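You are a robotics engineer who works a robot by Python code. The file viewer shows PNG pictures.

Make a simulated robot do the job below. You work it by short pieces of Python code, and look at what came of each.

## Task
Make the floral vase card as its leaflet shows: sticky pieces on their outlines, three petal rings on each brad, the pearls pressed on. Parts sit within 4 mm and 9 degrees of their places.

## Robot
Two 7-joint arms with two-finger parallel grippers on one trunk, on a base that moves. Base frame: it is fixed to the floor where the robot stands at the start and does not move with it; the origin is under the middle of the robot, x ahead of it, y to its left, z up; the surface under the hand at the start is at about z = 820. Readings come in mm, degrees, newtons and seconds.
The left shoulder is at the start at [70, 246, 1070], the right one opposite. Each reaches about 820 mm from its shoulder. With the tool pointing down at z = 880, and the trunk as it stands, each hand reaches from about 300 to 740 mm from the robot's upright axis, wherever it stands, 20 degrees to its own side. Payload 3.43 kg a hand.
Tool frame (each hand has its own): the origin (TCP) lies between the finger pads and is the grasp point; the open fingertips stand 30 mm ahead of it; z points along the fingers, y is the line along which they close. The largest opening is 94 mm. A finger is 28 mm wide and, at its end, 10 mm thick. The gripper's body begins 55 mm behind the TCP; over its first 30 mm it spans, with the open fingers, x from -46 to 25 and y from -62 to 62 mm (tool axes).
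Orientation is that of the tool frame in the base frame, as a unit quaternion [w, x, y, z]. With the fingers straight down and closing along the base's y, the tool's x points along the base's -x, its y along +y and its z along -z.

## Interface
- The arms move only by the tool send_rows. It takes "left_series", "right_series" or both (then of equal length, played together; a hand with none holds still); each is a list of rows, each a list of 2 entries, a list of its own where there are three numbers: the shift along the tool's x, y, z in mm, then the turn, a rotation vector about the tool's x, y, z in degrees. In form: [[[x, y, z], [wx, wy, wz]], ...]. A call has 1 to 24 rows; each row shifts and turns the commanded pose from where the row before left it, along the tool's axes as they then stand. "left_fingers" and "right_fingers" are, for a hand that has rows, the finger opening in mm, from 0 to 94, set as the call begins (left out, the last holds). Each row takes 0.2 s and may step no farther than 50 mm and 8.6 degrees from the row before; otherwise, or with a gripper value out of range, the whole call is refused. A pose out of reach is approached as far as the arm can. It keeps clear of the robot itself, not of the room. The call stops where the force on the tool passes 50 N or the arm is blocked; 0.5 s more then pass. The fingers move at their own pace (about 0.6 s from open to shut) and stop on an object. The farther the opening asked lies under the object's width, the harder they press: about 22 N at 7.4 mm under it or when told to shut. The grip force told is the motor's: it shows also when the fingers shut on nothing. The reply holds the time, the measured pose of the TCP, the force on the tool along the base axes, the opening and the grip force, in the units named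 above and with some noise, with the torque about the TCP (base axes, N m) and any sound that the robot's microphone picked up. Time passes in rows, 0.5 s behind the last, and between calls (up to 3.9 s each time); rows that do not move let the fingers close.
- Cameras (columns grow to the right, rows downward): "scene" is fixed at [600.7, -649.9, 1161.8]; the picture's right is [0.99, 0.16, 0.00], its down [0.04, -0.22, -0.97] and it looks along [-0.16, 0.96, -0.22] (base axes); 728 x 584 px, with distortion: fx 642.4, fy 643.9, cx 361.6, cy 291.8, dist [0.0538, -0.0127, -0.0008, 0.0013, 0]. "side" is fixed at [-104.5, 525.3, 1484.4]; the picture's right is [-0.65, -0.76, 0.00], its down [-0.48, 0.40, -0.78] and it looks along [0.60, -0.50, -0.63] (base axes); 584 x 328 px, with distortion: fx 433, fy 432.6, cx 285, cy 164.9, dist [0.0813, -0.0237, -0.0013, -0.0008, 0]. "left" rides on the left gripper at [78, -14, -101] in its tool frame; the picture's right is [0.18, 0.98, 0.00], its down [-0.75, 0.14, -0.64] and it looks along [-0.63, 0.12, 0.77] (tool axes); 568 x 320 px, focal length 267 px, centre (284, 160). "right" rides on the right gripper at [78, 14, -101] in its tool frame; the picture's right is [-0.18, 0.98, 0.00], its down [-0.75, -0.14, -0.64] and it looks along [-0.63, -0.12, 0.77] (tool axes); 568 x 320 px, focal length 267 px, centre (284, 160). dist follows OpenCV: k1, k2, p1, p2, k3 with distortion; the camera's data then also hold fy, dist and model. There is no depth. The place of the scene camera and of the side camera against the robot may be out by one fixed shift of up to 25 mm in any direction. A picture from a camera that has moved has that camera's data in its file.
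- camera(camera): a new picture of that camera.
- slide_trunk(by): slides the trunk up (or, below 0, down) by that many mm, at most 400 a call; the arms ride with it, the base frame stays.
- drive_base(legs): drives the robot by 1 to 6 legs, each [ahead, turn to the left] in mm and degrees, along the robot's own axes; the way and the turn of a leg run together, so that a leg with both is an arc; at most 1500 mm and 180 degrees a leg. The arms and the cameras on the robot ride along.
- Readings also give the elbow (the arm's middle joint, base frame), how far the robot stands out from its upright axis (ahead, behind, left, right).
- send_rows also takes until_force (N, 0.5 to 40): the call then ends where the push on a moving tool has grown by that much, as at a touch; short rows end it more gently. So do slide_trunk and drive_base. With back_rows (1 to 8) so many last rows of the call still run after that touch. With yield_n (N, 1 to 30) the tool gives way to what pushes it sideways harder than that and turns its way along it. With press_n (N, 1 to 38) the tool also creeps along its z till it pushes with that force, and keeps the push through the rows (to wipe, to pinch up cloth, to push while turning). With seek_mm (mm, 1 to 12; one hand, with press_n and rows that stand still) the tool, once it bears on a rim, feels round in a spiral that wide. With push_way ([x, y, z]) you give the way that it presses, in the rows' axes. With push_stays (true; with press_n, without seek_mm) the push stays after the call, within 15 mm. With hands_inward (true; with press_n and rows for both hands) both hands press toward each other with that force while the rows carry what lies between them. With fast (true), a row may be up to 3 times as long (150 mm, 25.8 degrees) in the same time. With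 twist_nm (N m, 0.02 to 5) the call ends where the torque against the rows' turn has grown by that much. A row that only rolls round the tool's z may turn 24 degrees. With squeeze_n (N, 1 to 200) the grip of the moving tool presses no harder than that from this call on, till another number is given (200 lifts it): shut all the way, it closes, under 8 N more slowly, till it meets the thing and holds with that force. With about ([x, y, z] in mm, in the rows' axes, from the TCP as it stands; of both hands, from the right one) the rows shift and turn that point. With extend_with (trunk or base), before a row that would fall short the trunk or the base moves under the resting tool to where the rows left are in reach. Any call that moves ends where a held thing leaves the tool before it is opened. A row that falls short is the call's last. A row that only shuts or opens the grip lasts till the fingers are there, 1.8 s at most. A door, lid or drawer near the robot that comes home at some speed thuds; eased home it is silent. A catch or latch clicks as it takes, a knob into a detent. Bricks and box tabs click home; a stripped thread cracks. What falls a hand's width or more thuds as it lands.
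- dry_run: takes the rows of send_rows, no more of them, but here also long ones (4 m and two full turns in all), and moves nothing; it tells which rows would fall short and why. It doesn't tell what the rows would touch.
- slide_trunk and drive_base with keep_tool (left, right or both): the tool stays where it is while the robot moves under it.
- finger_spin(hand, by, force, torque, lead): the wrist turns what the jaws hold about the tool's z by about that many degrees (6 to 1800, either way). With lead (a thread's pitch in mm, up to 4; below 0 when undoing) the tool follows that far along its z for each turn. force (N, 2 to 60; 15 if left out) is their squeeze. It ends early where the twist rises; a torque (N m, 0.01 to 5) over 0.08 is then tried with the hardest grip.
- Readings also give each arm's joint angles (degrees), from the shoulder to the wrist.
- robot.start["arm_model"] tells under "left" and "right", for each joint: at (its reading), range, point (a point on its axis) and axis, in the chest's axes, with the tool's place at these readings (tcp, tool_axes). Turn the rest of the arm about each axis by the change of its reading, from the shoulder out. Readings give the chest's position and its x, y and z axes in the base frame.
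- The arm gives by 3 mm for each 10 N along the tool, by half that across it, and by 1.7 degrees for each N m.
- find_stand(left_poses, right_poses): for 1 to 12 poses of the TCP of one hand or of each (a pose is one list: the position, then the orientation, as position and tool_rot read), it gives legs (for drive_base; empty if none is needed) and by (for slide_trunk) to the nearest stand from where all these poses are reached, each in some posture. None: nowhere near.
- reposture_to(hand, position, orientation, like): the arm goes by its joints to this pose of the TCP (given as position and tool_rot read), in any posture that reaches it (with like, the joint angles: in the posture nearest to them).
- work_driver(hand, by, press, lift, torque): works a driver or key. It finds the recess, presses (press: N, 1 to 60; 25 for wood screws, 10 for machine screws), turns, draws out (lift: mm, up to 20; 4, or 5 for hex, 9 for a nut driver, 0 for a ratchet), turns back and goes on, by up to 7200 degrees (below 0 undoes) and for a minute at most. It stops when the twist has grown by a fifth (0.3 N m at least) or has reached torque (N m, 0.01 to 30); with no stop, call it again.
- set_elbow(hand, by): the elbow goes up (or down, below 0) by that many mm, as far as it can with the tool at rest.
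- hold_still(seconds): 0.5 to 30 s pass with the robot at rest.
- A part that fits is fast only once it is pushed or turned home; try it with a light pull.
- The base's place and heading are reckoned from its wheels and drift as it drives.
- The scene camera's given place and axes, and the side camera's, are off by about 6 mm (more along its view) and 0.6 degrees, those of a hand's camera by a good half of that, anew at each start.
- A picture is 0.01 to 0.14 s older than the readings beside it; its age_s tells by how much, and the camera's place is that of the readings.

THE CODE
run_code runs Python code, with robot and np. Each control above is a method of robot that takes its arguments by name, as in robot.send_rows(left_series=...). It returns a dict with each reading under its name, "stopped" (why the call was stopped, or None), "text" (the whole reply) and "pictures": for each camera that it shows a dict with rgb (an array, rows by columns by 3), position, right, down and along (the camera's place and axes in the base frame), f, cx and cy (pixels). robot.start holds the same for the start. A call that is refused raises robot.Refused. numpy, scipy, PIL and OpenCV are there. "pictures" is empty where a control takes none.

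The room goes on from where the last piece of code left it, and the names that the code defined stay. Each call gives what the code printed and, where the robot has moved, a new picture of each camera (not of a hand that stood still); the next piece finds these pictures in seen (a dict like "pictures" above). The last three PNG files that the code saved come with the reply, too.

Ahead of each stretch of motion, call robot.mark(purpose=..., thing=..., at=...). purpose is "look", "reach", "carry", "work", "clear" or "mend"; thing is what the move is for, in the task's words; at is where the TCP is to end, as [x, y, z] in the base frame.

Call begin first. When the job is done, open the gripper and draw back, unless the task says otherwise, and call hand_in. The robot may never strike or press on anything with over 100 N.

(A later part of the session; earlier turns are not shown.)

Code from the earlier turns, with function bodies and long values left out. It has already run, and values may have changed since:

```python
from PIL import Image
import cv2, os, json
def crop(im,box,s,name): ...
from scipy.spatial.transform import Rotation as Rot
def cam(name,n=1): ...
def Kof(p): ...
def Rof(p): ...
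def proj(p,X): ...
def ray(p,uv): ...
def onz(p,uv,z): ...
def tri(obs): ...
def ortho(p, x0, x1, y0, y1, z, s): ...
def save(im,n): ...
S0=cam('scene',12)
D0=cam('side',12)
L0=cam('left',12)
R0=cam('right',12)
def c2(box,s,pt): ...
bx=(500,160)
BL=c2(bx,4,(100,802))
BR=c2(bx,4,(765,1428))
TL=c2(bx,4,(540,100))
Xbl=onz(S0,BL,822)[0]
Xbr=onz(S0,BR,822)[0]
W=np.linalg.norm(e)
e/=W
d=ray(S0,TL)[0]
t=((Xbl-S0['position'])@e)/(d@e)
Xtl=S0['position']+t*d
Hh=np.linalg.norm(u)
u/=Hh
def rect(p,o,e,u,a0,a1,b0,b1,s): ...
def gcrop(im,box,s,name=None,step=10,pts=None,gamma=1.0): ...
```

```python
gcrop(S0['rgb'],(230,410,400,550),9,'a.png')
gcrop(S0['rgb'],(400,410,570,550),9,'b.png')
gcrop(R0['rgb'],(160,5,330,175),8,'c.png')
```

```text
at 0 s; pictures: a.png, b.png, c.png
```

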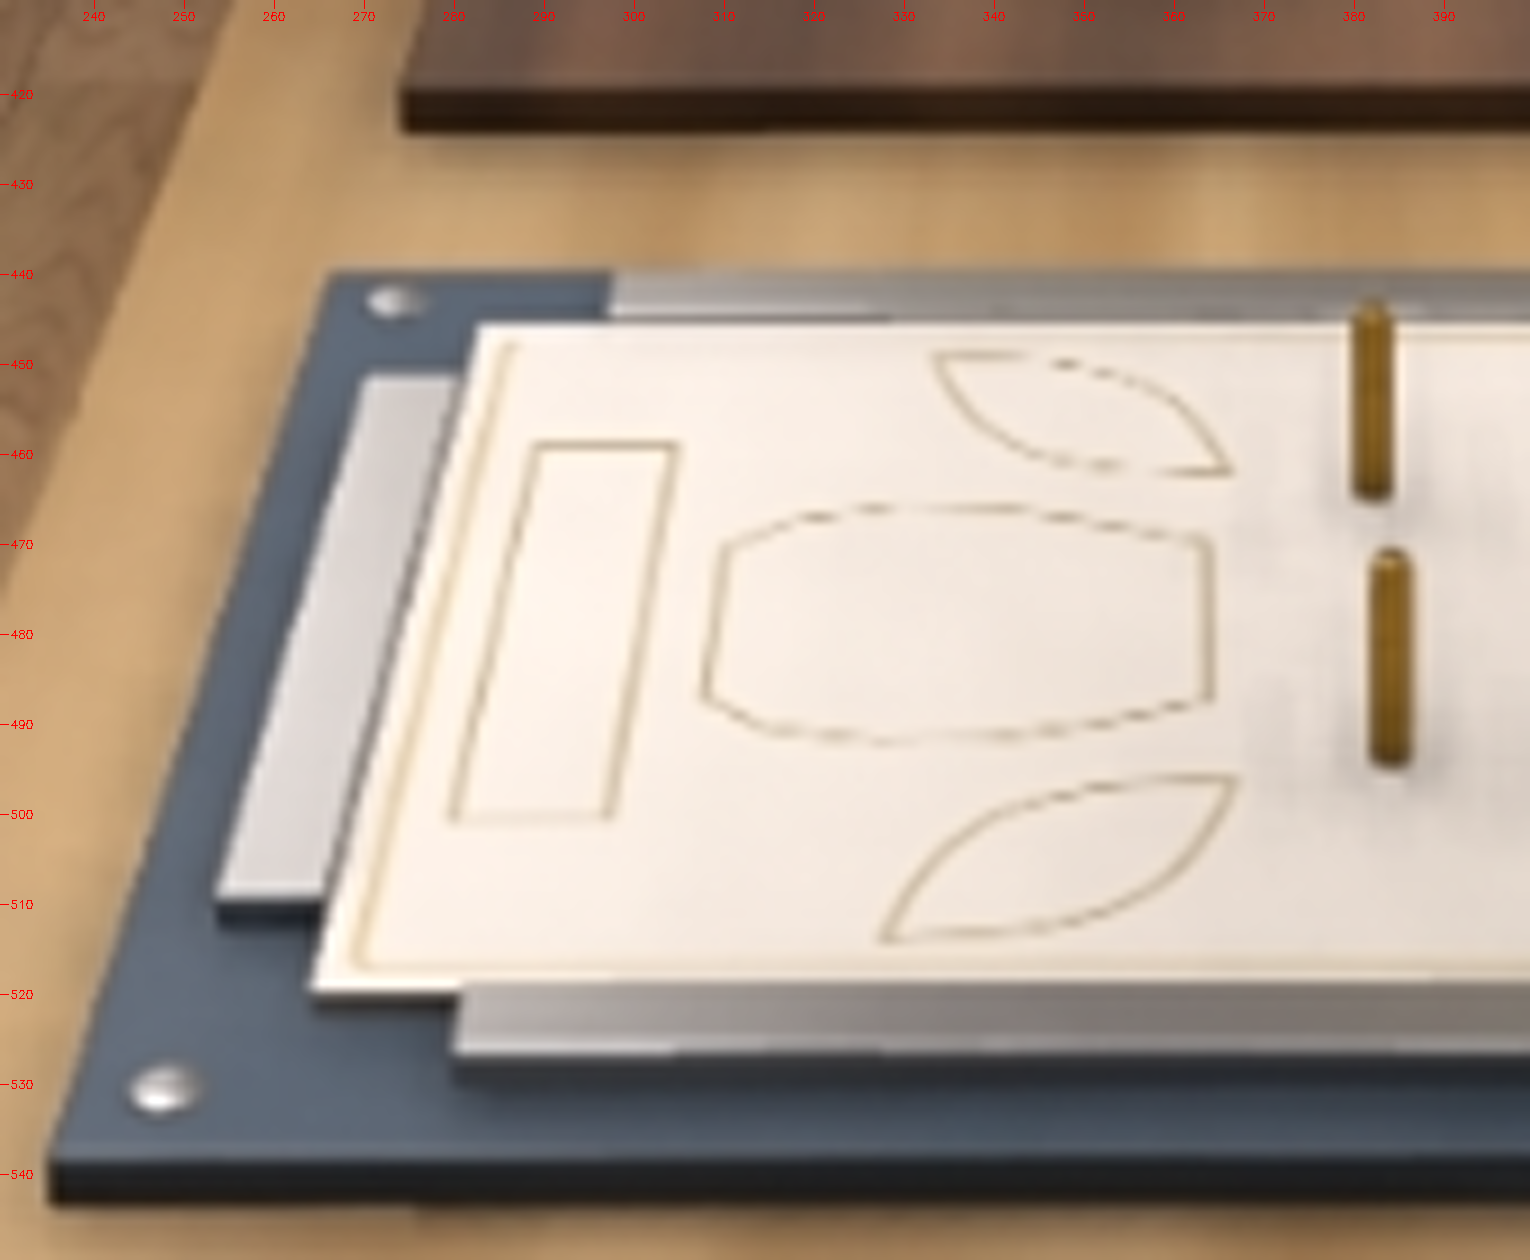

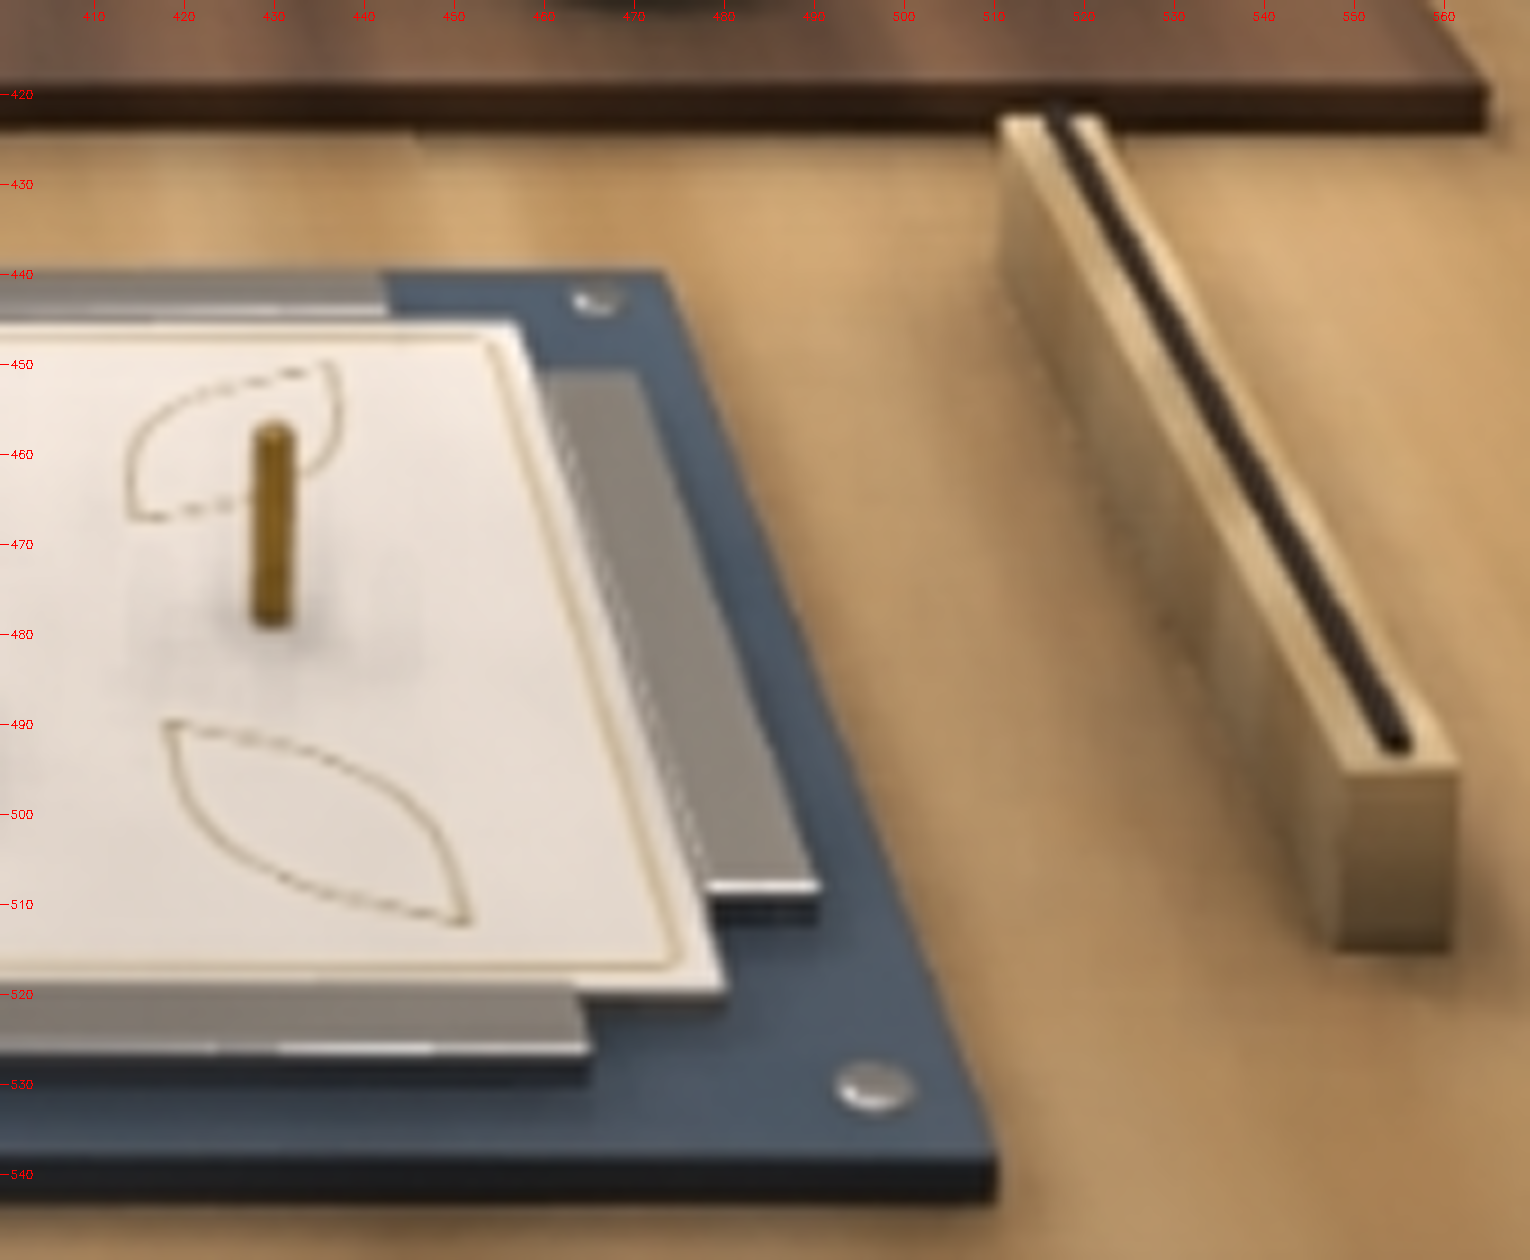

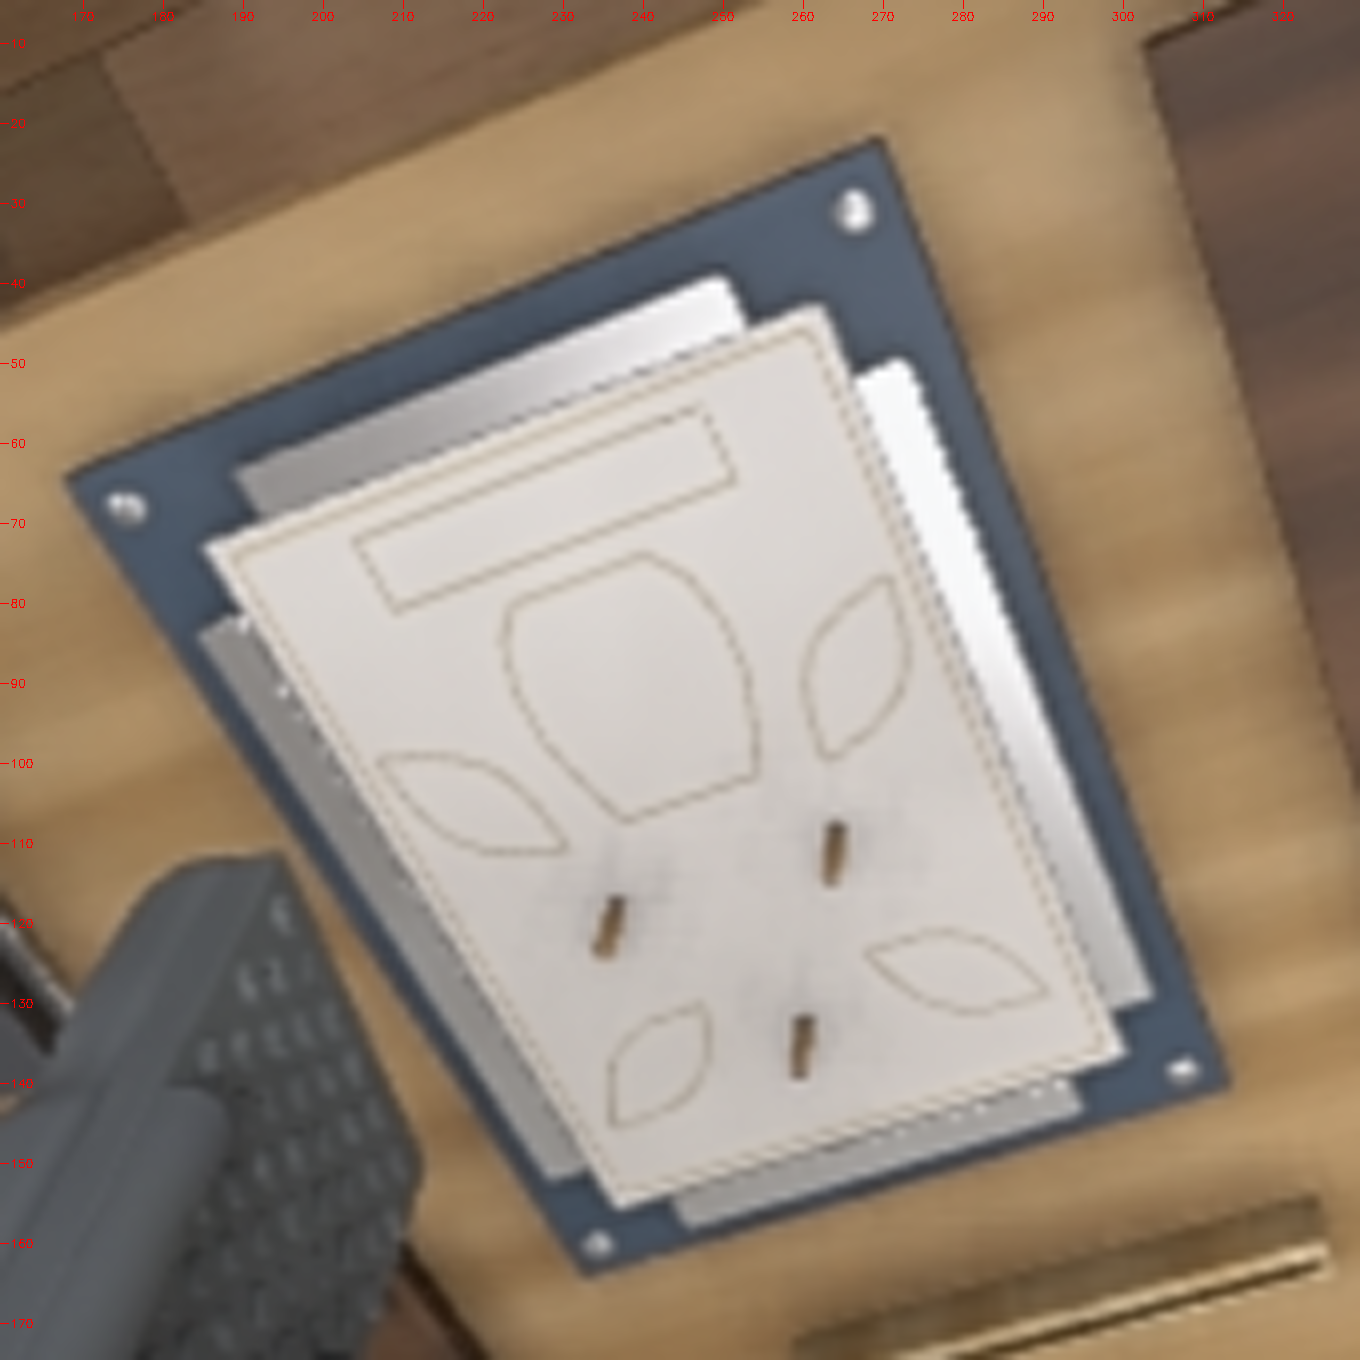

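```python
gcrop(R0['rgb'],(320,0,510,185),7,'a.png')
gcrop(L0['rgb'],(0,0,245,190),6,'b.png')
gcrop(D0['rgb'],(240,110,345,195),12,'c.png')
```

```text
at 0 s; pictures: a.png, b.png, c.png
```

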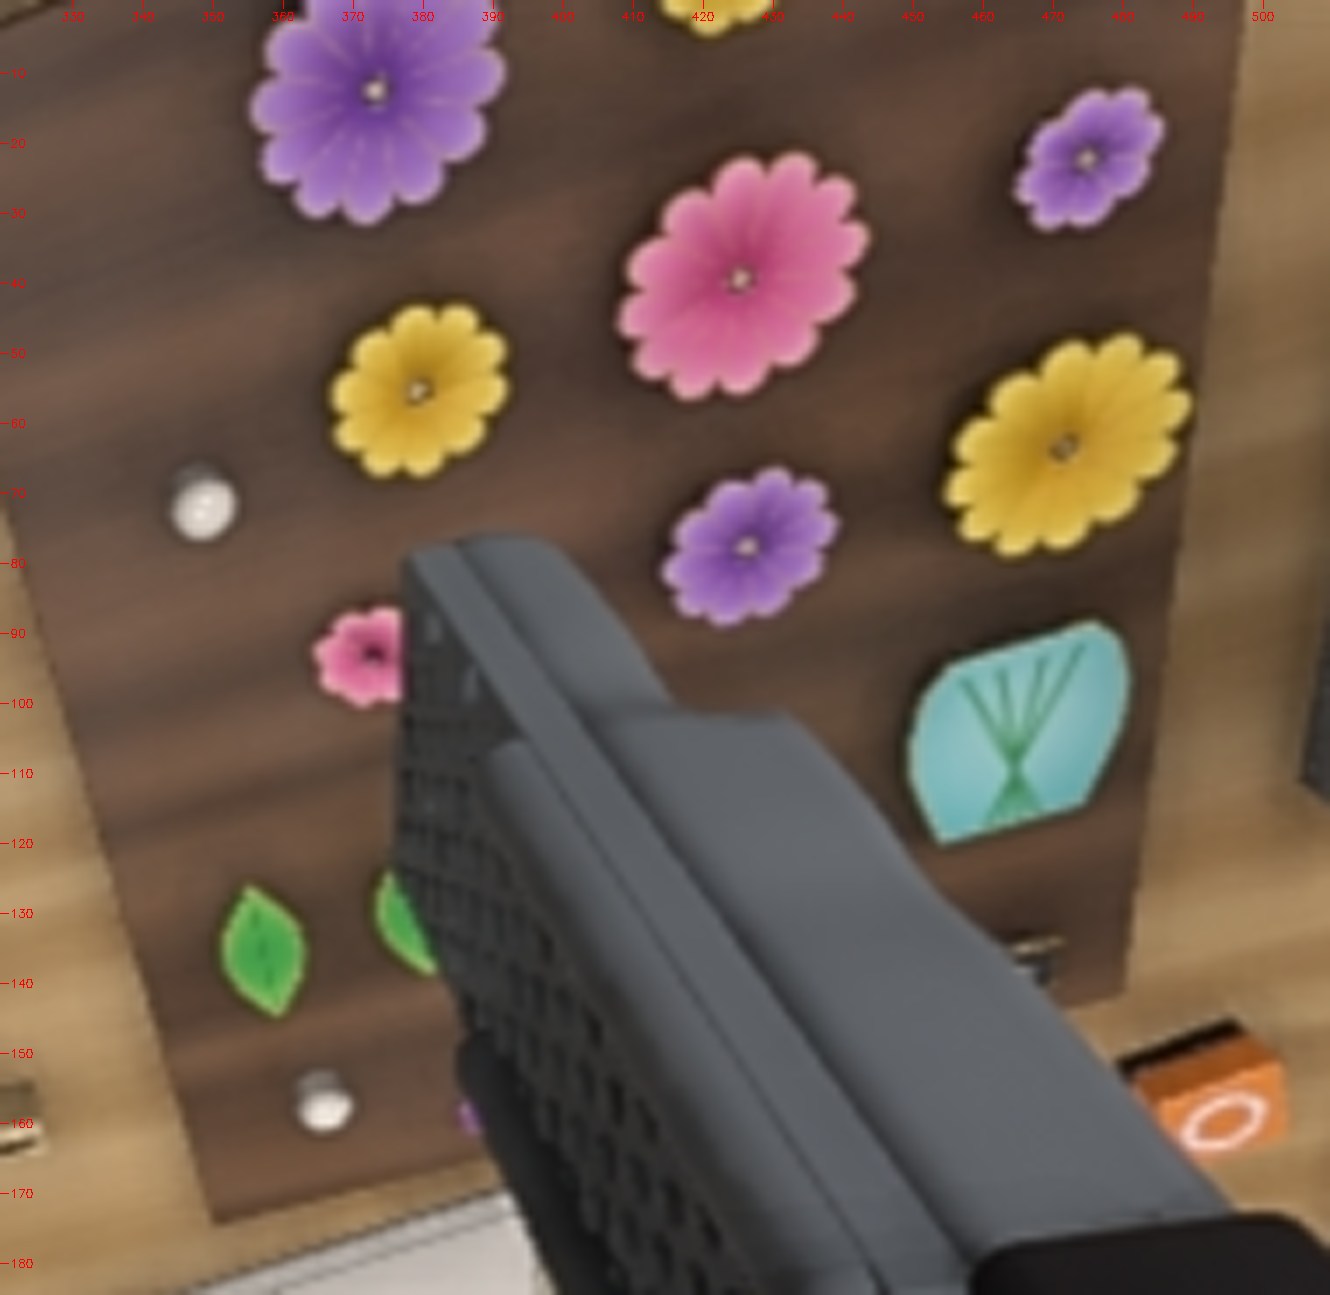

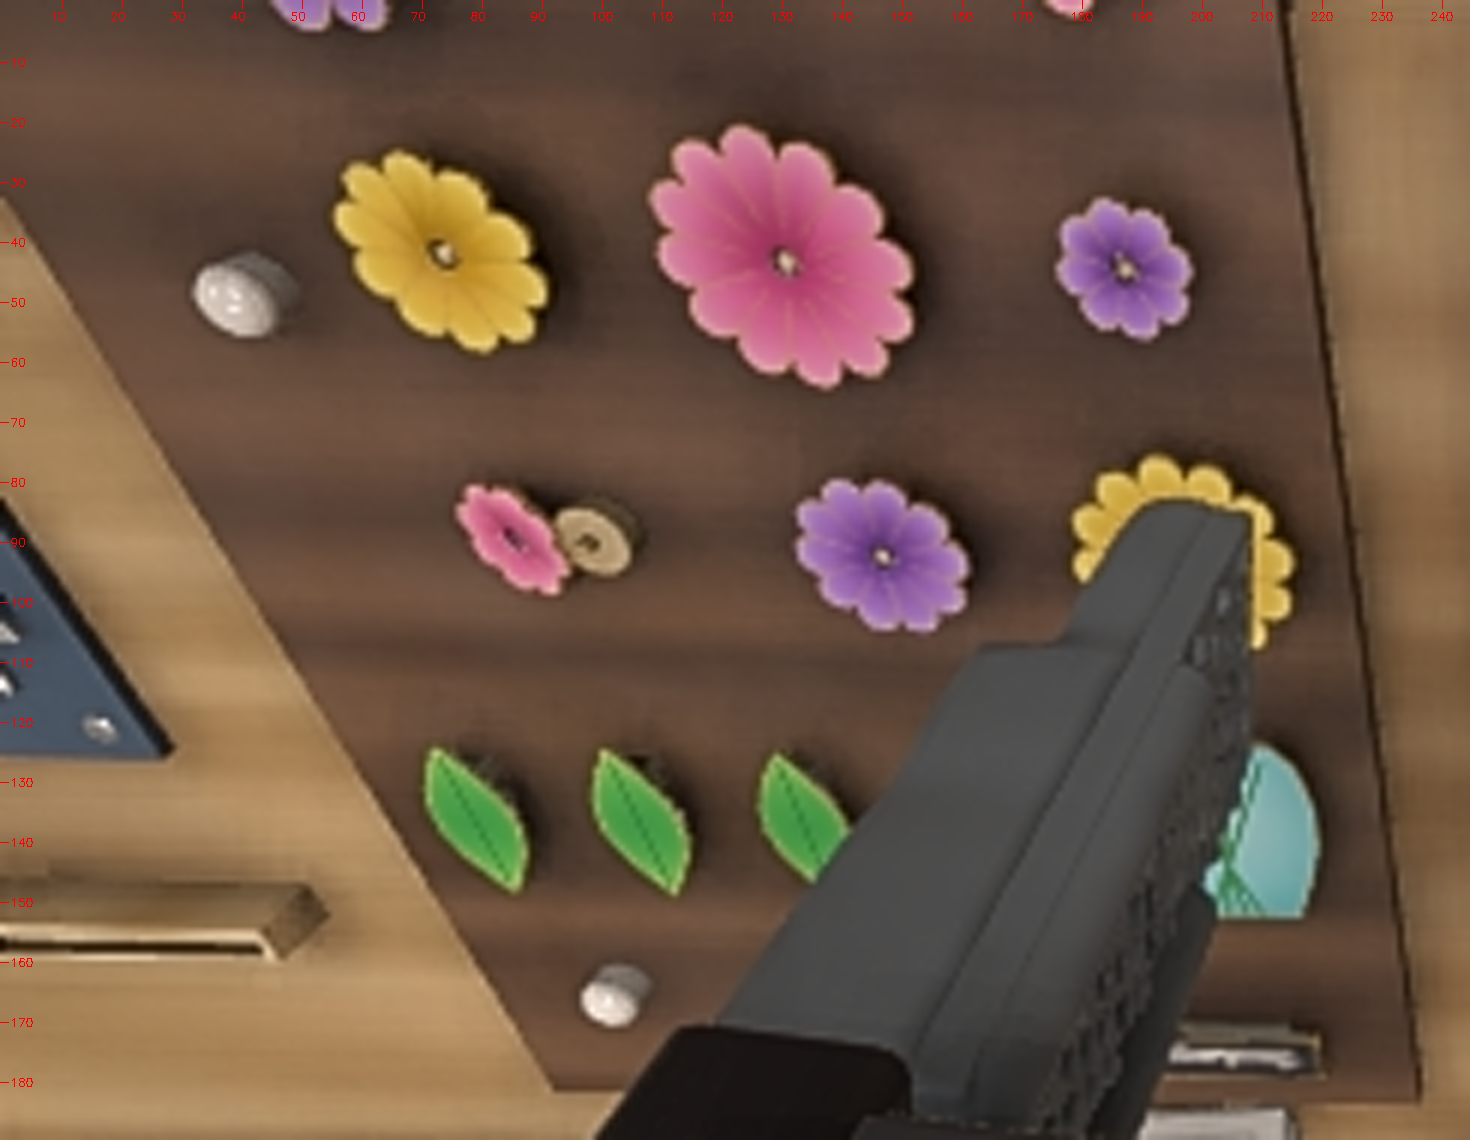

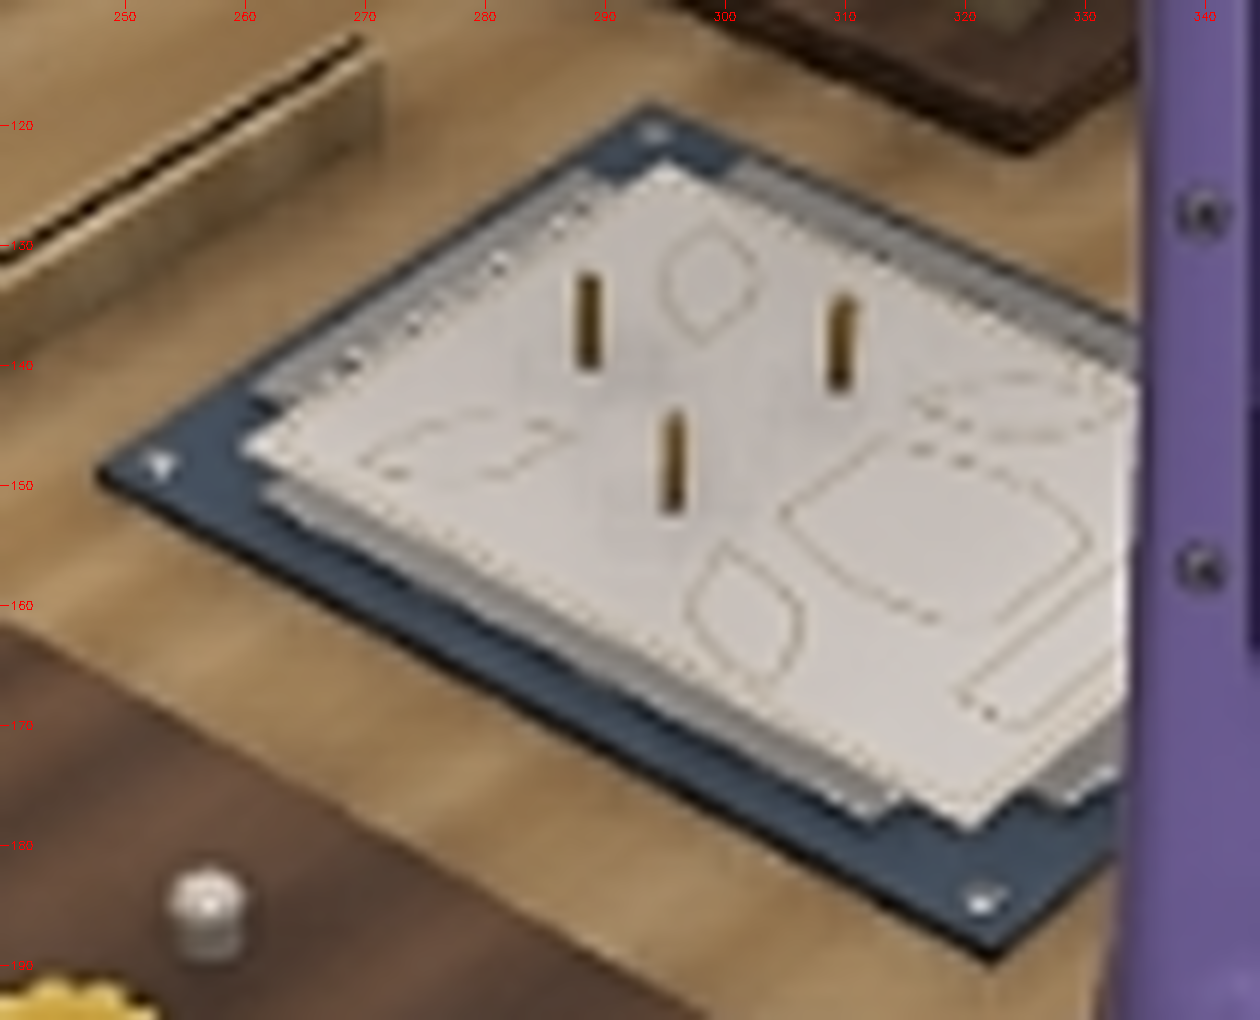

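```python
from scipy.optimize import least_squares
V={'S0':('scene',S0),'D0':('side',D0),'L0':('left',L0),'R0':('right',R0)}
OBS=[]
def add(v,box,s,d,w=1.0):
    for k,q in d.items(): OBS.append((v,k,np.array(c2(box,s,q)),w))
add('D0',(100,130),7,dict(YL=(525,626),PuM=(704,499),PiL=(849,598),YM=(1017,477),PuS=(669,732),PuL=(1171,572),YS=(1010,703),PiM=(829,849),
 trTL=(60,443),trTR=(705,67),trBR=(1455,492),trBL=(829,1033),l1t=(795,177),l1b=(890,232),l2t=(700,235),l2b=(796,293),l3t=(601,296),l3b=(700,356),l4t=(497,361),l4b=(597,426),
 vTL=(273,492),vTR=(365,432),PiS=(913,370)))
add('D0',(240,110),12,dict(scTL=(160,464),scTR=(654,132),scBL=(985,899),cTL=(240,446),cTR=(666,160),cBL=(969,832),bT0=(589,365),bR0=(839,386),bL0=(673,508),bT1=(589,276),bR1=(844,298),bL1=(676,416),ovTL=(781,514),ovBR=(1092,540),obTL=(958,695)))
add('S0',(280,335),10,dict(PiM=(358,138),PuS=(774,135),YL=(1190,135),YS=(328,285),PiL=(771,285),PuM=(1214,284),PuL=(290,460),YM=(768,456),trBL=(163,150),PiS=(1254,546)))
add('S0',(420,335),11,dict(l4b=(208,333),l4t=(566,333),l3b=(254,445),l3t=(618,445),l2b=(294,569),l2t=(678,570),l1b=(346,709),l1t=(743,710),trTL=(1040,165),vTR=(533,211),vTL=(492,128)))
add('S0',(230,410),9,dict(trBR=(400,88),scBL=(397,301),scBR=(165,1088),cBL=(478,323),cBR=(309,992),obBL=(536,445),obTL=(679,445),obBR=(452,820),obTR=(610,819),ovBL=(725,549),ovBR=(705,696),ovTL=(1208,541),ovTR=(1210,699),
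  oBLo=(935,355),oBLi=(1232,473),oBRi=(1238,778),oBRo=(881,941),bL0=(1373,495),bR0=(1390,760),bL1=(1372,305),bR1=(1391,553)))
add('S0',(400,410),9,dict(trTR=(1491,87),scTL=(598,299),scTR=(875,1086),cTL=(517,322),cTR=(728,991),oTLo=(329,364),oTLi=(131,519),oTRi=(167,722),oTRo=(470,923),bT0=(271,621),bT1=(275,427)))
add('R0',(160,5),8,dict(trBR=(1143,48),scBL=(855,210),scBR=(126,508),scTL=(1182,1071),scTR=(598,1244),cBL=(822,303),cBR=(201,546),cTL=(1127,1053),cTR=(619,1210),obBL=(699,405),obTL=(737,481),obBR=(353,541),obTR=(397,613),
  ovBL=(645,552),ovBR=(511,604),ovTL=(757,774),ovTR=(627,822),oBLo=(890,574),oBLi=(828,762),oBRo=(378,761),oBRi=(569,851),oTLi=(865,953),oTLo=(1049,993),oTRi=(702,1003),oTRo=(613,1128),bL0=(837,828),bL1=(831,880),bR0=(617,903),bR1=(603,952),bT0=(805,1022),bT1=(799,1073)))
add('R0',(320,0),7,dict(PuL=(375,90),YM=(419,390),PiL=(740,278),PuS=(1087,159),YL=(1064,447),PuM=(747,546),PiS=(374,654),l1b=(249,884),l1t=(278,1018),trTR=(215,1225),trTL=(1124,992),vTR=(941,844),vTL=(1084,802)))
add('L0',(0,0),6,dict(YM=(444,254),PiL=(786,262),PuS=(1125,269),PuM=(884,556),PiS=(514,540),l1b=(433,747),l1t=(518,893),l2b=(602,749),l2t=(677,896),l3b=(776,752),trTR=(553,1090),trTL=(1417,1101),scTL=(99,728),vTL=(1302,917)))
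def zgroup(k):
    if k in('YL','PuM','PiL','YM','PuS','PuL','YS','PiM'): return 'ring'
    if k[:2]=='tr': return 'tray'
    if k[:2]=='sc': return 'screw'
    if k[0]=='o' or k in('cTL','cTR','cBL','cBR','bT0','bL0','bR0'): return 'card'
    if k in('bT1','bL1','bR1'): return 'brad'
    if k[0]=='l' and k[1].isdigit(): return 'leaf'
    if k[0]=='v': return 'vase'
    return k
CAMS=['scene','side','left','right']
CORR={c:np.zeros(6) for c in CAMS}
def fix(name,p,corr=None):
    c=CORR[name] if corr is None else corr
    R=Rof(p); R2=Rot.from_rotvec(np.radians(c[:3])).as_matrix()@R
    q=dict(p); q['right'],q['down'],q['along']=R2; q['position']=p['position']+c[3:]@R
    return q
PT={}
def bundle(verbose=True):
    keys=sorted({o[1] for o in OBS}); 
    xyk=lambda k: k[:2] if k in('bT0','bL0','bR0','bT1','bL1','bR1') else k
    xk=sorted({xyk(k) for k in keys}); zk=sorted({zgroup(k) for k in keys})
    hv=[v for v in V if V[v][0] in('left','right')]
    for k in keys:
        if k not in PT:
            o=[o for o in OBS if o[1]==k][0]; PT[k]=onz(fix(*V[o[0]]),o[2],835)[0]
    x0=np.r_[np.concatenate([CORR[c] for c in CAMS]),np.zeros(6*len(hv)),np.concatenate([PT[[k for k in keys if xyk(k)==q][0]][:2] for q in xk]),[PT[[k for k in keys if zgroup(k)==q][0]][2] for q in zk]]
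    n0=24+6*len(hv); n1=n0+2*len(xk)
    ix=np.array([xk.index(xyk(o[1])) for o in OBS]); iz=np.array([zk.index(zgroup(o[1])) for o in OBS])
    UV=np.array([o[2] for o in OBS]); Wt=np.array([o[3] for o in OBS]); vi={v:np.array([i for i,o in enumerate(OBS) if o[0]==v],int) for v in V}
    sig={'scene':[.6]*3+[12]*3,'side':[.6]*3+[12]*3,'left':[.35]*3+[3]*3,'right':[.35]*3+[3]*3}
    def f(x,raw=False):
        X=np.c_[x[n0:n1].reshape(-1,2)[ix],x[n1:][iz]]; r=np.zeros((len(OBS),2))
        for v,(cn,p) in V.items():
            if len(vi[v])==0: continue
            c=x[6*CAMS.index(cn):6*CAMS.index(cn)+6].copy()
            if v in hv: c=c+x[24+6*hv.index(v):30+6*hv.index(v)]
            r[vi[v]]=proj(fix(cn,p,c),X[vi[v]])-UV[vi[v]]
        if raw: return r
        return np.r_[(r*Wt[:,None]).ravel()/.35,np.concatenate([x[6*i:6*i+6]/sig[c] for i,c in enumerate(CAMS)]),(x[24:n0].reshape(-1,6)/[.08,.08,.08,.3,.3,.3]).ravel()]
    s=least_squares(f,x0,loss='soft_l1',f_scale=2); x=s.x
    for i,c in enumerate(CAMS): CORR[c]=x[6*i:6*i+6]
    for k in keys: PT[k]=np.r_[x[n0:n1].reshape(-1,2)[xk.index(xyk(k))],x[n1+zk.index(zgroup(k))]]
    r=f(x,True)
    if verbose:
        for c in CAMS: print(c,np.round(CORR[c],2))
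        for j,v in enumerate(hv): print(v,np.round(x[24+6*j:30+6*j],2))
        print({v:round(float(np.sqrt((r[vi[v]]**2).mean())),2) for v in V if len(vi[v])})
        print('big',[(o[0],o[1],np.round(q,1)) for o,q in zip(OBS,r) if np.abs(q).max()>1.0])
        print({z:round(x[n1+i],1) for i,z in enumerate(zk)})
    return s
np.set_printoptions(suppress=True,precision=2,linewidth=160)
s=bundle()
for k,v in PT.items(): print(k,v)
```

```text
scene [ 0.21  0.12 -0.1  -5.7  12.82 -4.19]
side [ 0.27 -0.05 -0.13 12.14 12.59 -4.46]
left [ 0.09 -0.23 -0.11 -0.01  1.09 -7.01]
right [-0.    0.19 -0.18  1.6   0.28  6.44]
L0 [ 0.   -0.01 -0.01 -0.    0.01 -0.05]
R0 [-0.    0.01 -0.01  0.02  0.    0.04]
{'S0': 0.14, 'D0': 0.18, 'L0': 0.14, 'R0': 0.16}
big []
{'PiS': np.float64(830.4), 'brad': np.float64(847.4), 'card': np.float64(824.3), 'leaf': np.float64(834.1), 'ring': np.float64(836.1), 'screw': np.float64(821.5), 'tray': np.float64(822.4), 'vase': np.float64(834.9)}
PiL [443.62 216.51 836.13]
PiM [368.46 273.35 836.13]
PiS [521.42 141.6  830.42]
PuL [391.24 138.06 836.13]
PuM [507.05 226.94 836.13]
PuS [432.52 283.9  836.13]
YL [496.02 294.28 836.13]
YM [454.68 148.98 836.13]
YS [379.89 205.59 836.13]
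bL0 [516.8 -53.1 824.3]
bL1 [516.8  -53.1  847.41]
bR0 [ 526.03 -108.77  824.3 ]
bR1 [ 526.03 -108.77  847.41]
bT0 [567.09 -73.43 824.3 ]
bT1 [567.09 -73.43 847.41]
cBL [403.43 -28.52 824.3 ]
cBR [ 426.73 -168.38  824.3 ]
cTL [592.28   2.71 824.3 ]
cTR [ 615.49 -136.95  824.3 ]
l1b [582.25 108.71 834.12]
l1t [627.62 116.3  834.12]
l2b [575.16 150.14 834.12]
l2t [620.76 158.29 834.12]
l3b [568.47 192.14 834.12]
l3t [613.96 200.25 834.12]
l4b [560.79 233.37 834.12]
l4t [607.47 241.79 834.12]
oBLi [500.12 -51.11 824.3 ]
oBLo [460.08 -27.78 824.3 ]
oBRi [ 510.87 -115.58  824.3 ]
oBRo [ 480.43 -150.77  824.3 ]
oTLi [550.17 -54.1  824.3 ]
oTLo [570.39 -12.69 824.3 ]
oTRi [557.42 -96.79 824.3 ]
oTRo [ 590.18 -129.64  824.3 ]
obBL [418.54 -57.52 824.3 ]
obBR [ 431.8  -136.55  824.3 ]
obTL [434.9  -54.55 824.3 ]
obTR [ 448.03 -133.6   824.3 ]
ovBL [446.08 -77.39 824.3 ]
ovBR [ 451.66 -108.95  824.3 ]
ovTL [499.97 -67.48 824.3 ]
ovTR [ 505.6  -100.33  824.3 ]
scBL [389.61 -18.72 821.47]
scBR [ 416.65 -181.63  821.47]
scTL [602.07  16.14 821.47]
scTR [ 629.13 -146.35  821.47]
trBL [328.71 301.7  822.37]
trBR [372.39  39.9  822.37]
trTL [675.31 359.08 822.37]
trTR [718.94  96.98 822.37]
vTL [596.81 323.52 834.92]
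vTR [603.   289.51 834.92]
at 0 s; pictures: none, as the robot has not moved
```

```python
TH=9.42
def Rz(a): return Rot.from_euler('z',a,degrees=True).as_matrix()
RD=np.diag([-1.,1,-1])
def Rdown(psi): return Rz(psi)@RD
def q2R(q): return Rot.from_quat([q[1],q[2],q[3],q[0]]).as_matrix()
def R2q(R):
    q=Rot.from_matrix(R).as_quat(); return [float(q[3]),float(q[0]),float(q[1]),float(q[2])]
def yawof(R): 
    M=R@RD.T; return np.degrees(np.arctan2(M[1,0]-M[0,1],M[0,0]+M[1,1]))
U=Rz(TH)[:,0]; Vv=Rz(TH)[:,1]; Z=np.array([0,0,1.])
Sf=fix('scene',S0); Df=fix('side',D0); Lf=fix('left',L0); Rf=fix('right',R0)
bn=onz(Sf,[c2((420,335),11,q) for q in [(820,143),(922,143),(938,335),(1060,333)]],834.5); print(bn,bn.mean(0))
rb=onz(Sf,[c2((420,335),11,q) for q in [(1020,437),(1122,437),(1100,565),(1206,563)]],834.5); print(rb,rb.mean(0))
print('banner L',onz(Lf,[c2((0,0),6,q) for q in [(1318,1036),(1323,1078)]],834.5))
print('ribbon D',onz(Df,[c2((100,130),7,q) for q in [(476,222),(497,242),(576,166),(595,183)]],834.5))
for nm,o in dict(pA=[(Sf,c2((280,335),10,(856,620))),(Df,c2((100,130),7,(1101,386))),(Rf,c2((320,0),7,(204,509))),(Lf,c2((0,0),6,(236,298)))],
  pB=[(Sf,c2((420,335),11,(1090,693))),(Df,c2((100,130),7,(702,144))),(Rf,c2((320,0),7,(325,1108))),(Lf,c2((0,0),6,(610,1001)))],
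  pC=[(Sf,c2((420,335),11,(729,375))),(Df,c2((100,130),7,(498,316)))]).items():
    X,r=tri(o); PT[nm]=X; print(nm,X,r)
st=robot.start
CMD={h:[np.array(st[h+'_position'],float),q2R(st[h+'_tool_rot'])] for h in('left','right')}
def rowsfrom(p0,R0_,poses):
    rows=[]
    for p,R in poses:
        rows.append([[float(a) for a in R0_.T@(np.array(p)-p0)],[float(a) for a in np.degrees(Rot.from_matrix(R0_.T@R).as_rotvec())]]); p0,R0_=np.array(p,float),R
    return rows
def pose(p,psi): return [[float(a) for a in p],R2q(Rdown(psi))]
tests=[([656,290,860],TH),([433,-95,853],TH),([574,-113,853],TH-54.5),([560,-33,853],TH+54.5),([480,-39,853],TH-40),([496,-133,853],TH+40),([368,273,863],TH),([567,-73,900],TH),([690,130,853],TH)]
for p,psi in tests:
    r=robot.dry_run(left_series=rowsfrom(*CMD['left'],[(np.array([480,330,960.]),Rdown(TH)),(np.array(p)+[0,0,50],Rdown(psi)),(p,Rdown(psi))]))
    print(p,psi,r['text'][:600])
print(robot.find_stand(left_poses=[pose(p,psi) for p,psi in tests]))
```

```text
[[642.94 326.55 834.5 ]
 [657.19 328.9  834.5 ]
 [655.35 247.06 834.5 ]
 [671.1  250.48 834.5 ]] [656.64 288.25 834.5 ]
[[663.56 210.1  834.5 ]
 [676.16 212.22 834.5 ]
 [670.28 167.25 834.5 ]
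 [682.8  170.03 834.5 ]] [673.2 189.9 834.5]
banner L [[640.82 329.17 834.5 ]
 [657.64 331.19 834.5 ]]
ribbon D [[676.08 212.15 834.5 ]
 [661.86 212.12 834.5 ]
 [681.89 170.7  834.5 ]
 [669.19 170.66 834.5 ]]
pA [474.09 101.36 832.78] [array([-0.2,  0.2]), array([-0.1, -0.1]), array([ 0.1, -0.3]), array([-0.1,  0.4])]
pB [666.38 129.88 832.85] [array([-0.2,  0.2]), array([0.1, 0.1]), array([0.1, 0. ]), array([-0.1,  0.3])]
pC [628.26 230.36 833.43] [array([ 0.1, -0.1]), array([0., 0.])]
[656, 290, 860] 9.42 every row is in reach
[433, -95, 853] 9.42 left hand would fall short: row 2 (row 2: the arm would meet the other arm; short by 187.0 mm and 0.0 degrees; another posture of the arm reaches the last pose; with extend_with the robot looks for a place from which the rows are in reach)
[574, -113, 853] -45.08 left hand would fall short: row 2 (row 2: the arm would meet the other arm; short by 136.0 mm and 16.0 degrees; another posture of the arm reaches the last pose; with extend_with the robot looks for a place from which the rows are in reach)
[560, -33, 853] 63.92 left hand would fall short: row 2 (row 2: the arm would meet the robot's body; short by 95.0 mm and 14.0 degrees; another posture of the arm reaches the last pose; with extend_with the robot looks for a place from which the rows are in reach)
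[480, -39, 853] -30.58 left hand would fall short: row 2 (row 2: the arm would meet the other arm; short by 113.0 mm and 12.0 degrees; another posture of the arm reaches the last pose; with extend_with the robot looks for a place from which the rows are in reach)
[496, -133, 853] 49.42 left hand would fall short: row 2 (row 2: the arm would meet the robot's body; short by 217.0 mm and 19.0 degrees; another posture of the arm reaches the last pose; with extend_with the robot looks for a place from which the rows are in reach)
[368, 273, 863] 9.42 every row is in reach
[567, -73, 900] 9.42 left hand would fall short: row 2 (row 2: the arm would meet the other arm; short by 112.0 mm and 0.0 degrees; the last pose is in reach with the trunk moved by 50.0 mm; with extend_with the robot looks for a place from which the rows are in reach)
[690, 130, 853] 9.42 left hand would fall short: row 2, 3 (row 2: the arm is stretched; short by 8.0 mm and 0.0 degrees; no clear posture reaches the last pose from here; it does with the base 100.0 mm ahead and 0.0 to the left; it does with the tool turned by [5.0, -30.0, 0.0] degrees about the base axes; with extend_with the robot looks for a place from which the rows are in reach)
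Traceback (most recent call last):
  File "code8", line 33, in <module>
    print(robot.find_stand(left_poses=[pose(p,psi) for p,psi in tests]))
          ~~~~~~~~~~~~~~~~^^^^^^^^^^^^^^^^^^^^^^^^^^^^^^^^^^^^^^^^^^^^^
Refused: a pose must be a list of 7 entries
at 0 s; pictures: scene, side
```

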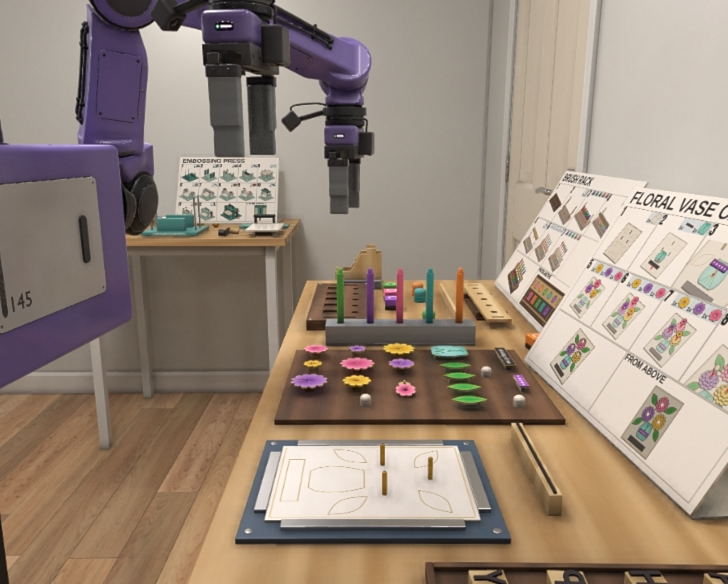

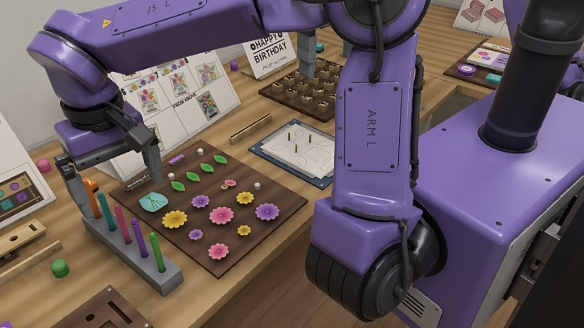

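```python
def pose(p,psi): return [float(a) for a in p]+R2q(Rdown(psi))
tests=[([656,290,860],TH),([433,-95,853],TH),([574,-113,853],TH-54.5),([560,-33,853],TH+54.5),([480,-39,853],TH-40),([496,-133,853],TH+40),([368,273,863],TH),([567,-73,900],TH),([666,130,853],TH),([526,-109,860],TH-90),([517,-53,860],TH-90),([673,190,860],TH)]
park=(np.array([330,-380,1080.]),Rdown(30))
for p,psi in tests:
    r=robot.dry_run(left_series=rowsfrom(*CMD['left'],[(np.array([480,330,960.]),Rdown(TH)),(np.array(p)+[0,0,50],Rdown(psi)),(p,Rdown(psi))]),right_series=rowsfrom(*CMD['right'],[park]*3))
    print(p,psi,r['text'][:500])
print(robot.find_stand(left_poses=[pose(p,psi) for p,psi in tests]))
print(r.keys())
```

```text
[656, 290, 860] 9.42 right hand would fall short: row 1, 2, 3 (row 1: joint 7 at its end (1 is at the shoulder); short by 222.0 mm and 16.0 degrees; the last pose is in reach with the trunk moved by 50.0 mm; with extend_with the robot looks for a place from which the rows are in reach)
[433, -95, 853] 9.42 left hand would fall short: row 2 (row 2: the arm would meet the robot's body; short by 24.0 mm and 0.0 degrees; another posture of the arm reaches the last pose; with extend_with the robot looks for a place from which the rows are in reach)
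right hand would fall short: row 1, 2, 3 (row 1: joint 7 at its end (1 is at the shoulder); short by 222.0 mm and 16.0 degrees; the last pose is in reach with the trunk moved by 50.0 mm; with extend_with the robot looks for a place from which the rows are in
[574, -113, 853] -45.08 left hand would fall short: row 2 (row 2: the arm would meet the robot's body; short by 17.0 mm and 2.0 degrees; another posture of the arm reaches the last pose; with extend_with the robot looks for a place from which the rows are in reach)
right hand would fall short: row 1, 2, 3 (row 1: joint 7 at its end (1 is at the shoulder); short by 222.0 mm and 16.0 degrees; the last pose is in reach with the trunk moved by 50.0 mm; with extend_with the robot looks for a place from which the rows are in
[560, -33, 853] 63.92 left hand would fall short: row 2 (row 2: the arm would meet the robot's body; short by 81.0 mm and 12.0 degrees; another posture of the arm reaches the last pose; with extend_with the robot looks for a place from which the rows are in reach)
right hand would fall short: row 1, 2, 3 (row 1: joint 7 at its end (1 is at the shoulder); short by 222.0 mm and 16.0 degrees; the last pose is in reach with the trunk moved by 50.0 mm; with extend_with the robot looks for a place from which the rows are i
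[480, -39, 853] -30.58 right hand would fall short: row 1, 2, 3 (row 1: joint 7 at its end (1 is at the shoulder); short by 222.0 mm and 16.0 degrees; the last pose is in reach with the trunk moved by 50.0 mm; with extend_with the robot looks for a place from which the rows are in reach)
[496, -133, 853] 49.42 left hand would fall short: row 2 (row 2: the arm would meet the robot's body; short by 136.0 mm and 12.0 degrees; another posture of the arm reaches the last pose; with extend_with the robot looks for a place from which the rows are in reach)
right hand would fall short: row 1, 2, 3 (row 1: joint 7 at its end (1 is at the shoulder); short by 222.0 mm and 16.0 degrees; the last pose is in reach with the trunk moved by 50.0 mm; with extend_with the robot looks for a place from which the rows are 
[368, 273, 863] 9.42 right hand would fall short: row 1, 2, 3 (row 1: joint 7 at its end (1 is at the shoulder); short by 222.0 mm and 16.0 degrees; the last pose is in reach with the trunk moved by 50.0 mm; with extend_with the robot looks for a place from which the rows are in reach)
[567, -73, 900] 9.42 right hand would fall short: row 1, 2, 3 (row 1: joint 7 at its end (1 is at the shoulder); short by 222.0 mm and 16.0 degrees; the last pose is in reach with the trunk moved by 50.0 mm; with extend_with the robot looks for a place from which the rows are in reach)
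[666, 130, 853] 9.42 right hand would fall short: row 1, 2, 3 (row 1: joint 7 at its end (1 is at the shoulder); short by 222.0 mm and 16.0 degrees; the last pose is in reach with the trunk moved by 50.0 mm; with extend_with the robot looks for a place from which the rows are in reach)
[526, -109, 860] -80.58 right hand would fall short: row 1, 2, 3 (row 1: joint 7 at its end (1 is at the shoulder); short by 222.0 mm and 16.0 degrees; the last pose is in reach with the trunk moved by 50.0 mm; with extend_with the robot looks for a place from which the rows are in reach)
[517, -53, 860] -80.58 right hand would fall short: row 1, 2, 3 (row 1: joint 7 at its end (1 is at the shoulder); short by 222.0 mm and 16.0 degrees; the last pose is in reach with the trunk moved by 50.0 mm; with extend_with the robot looks for a place from which the rows are in reach)
[673, 190, 860] 9.42 right hand would fall short: row 1, 2, 3 (row 1: joint 7 at its end (1 is at the shoulder); short by 222.0 mm and 16.0 degrees; the last pose is in reach with the trunk moved by 50.0 mm; with extend_with the robot looks for a place from which the rows are in reach)
{'stopped': None, 'text': 'legs: [[0.0, -45.0], [212.1, 0.0], [0.0, 45.0]]\nby: 100.0', 'legs': [[0.0, -45.0], [212.1, 0.0], [0.0, 45.0]], 'by': 100.0, 'pictures': {}}
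dict_keys(['stopped', 'text', 'right hand would fall short', 'pictures'])
at 0 s; pictures: scene, side
```

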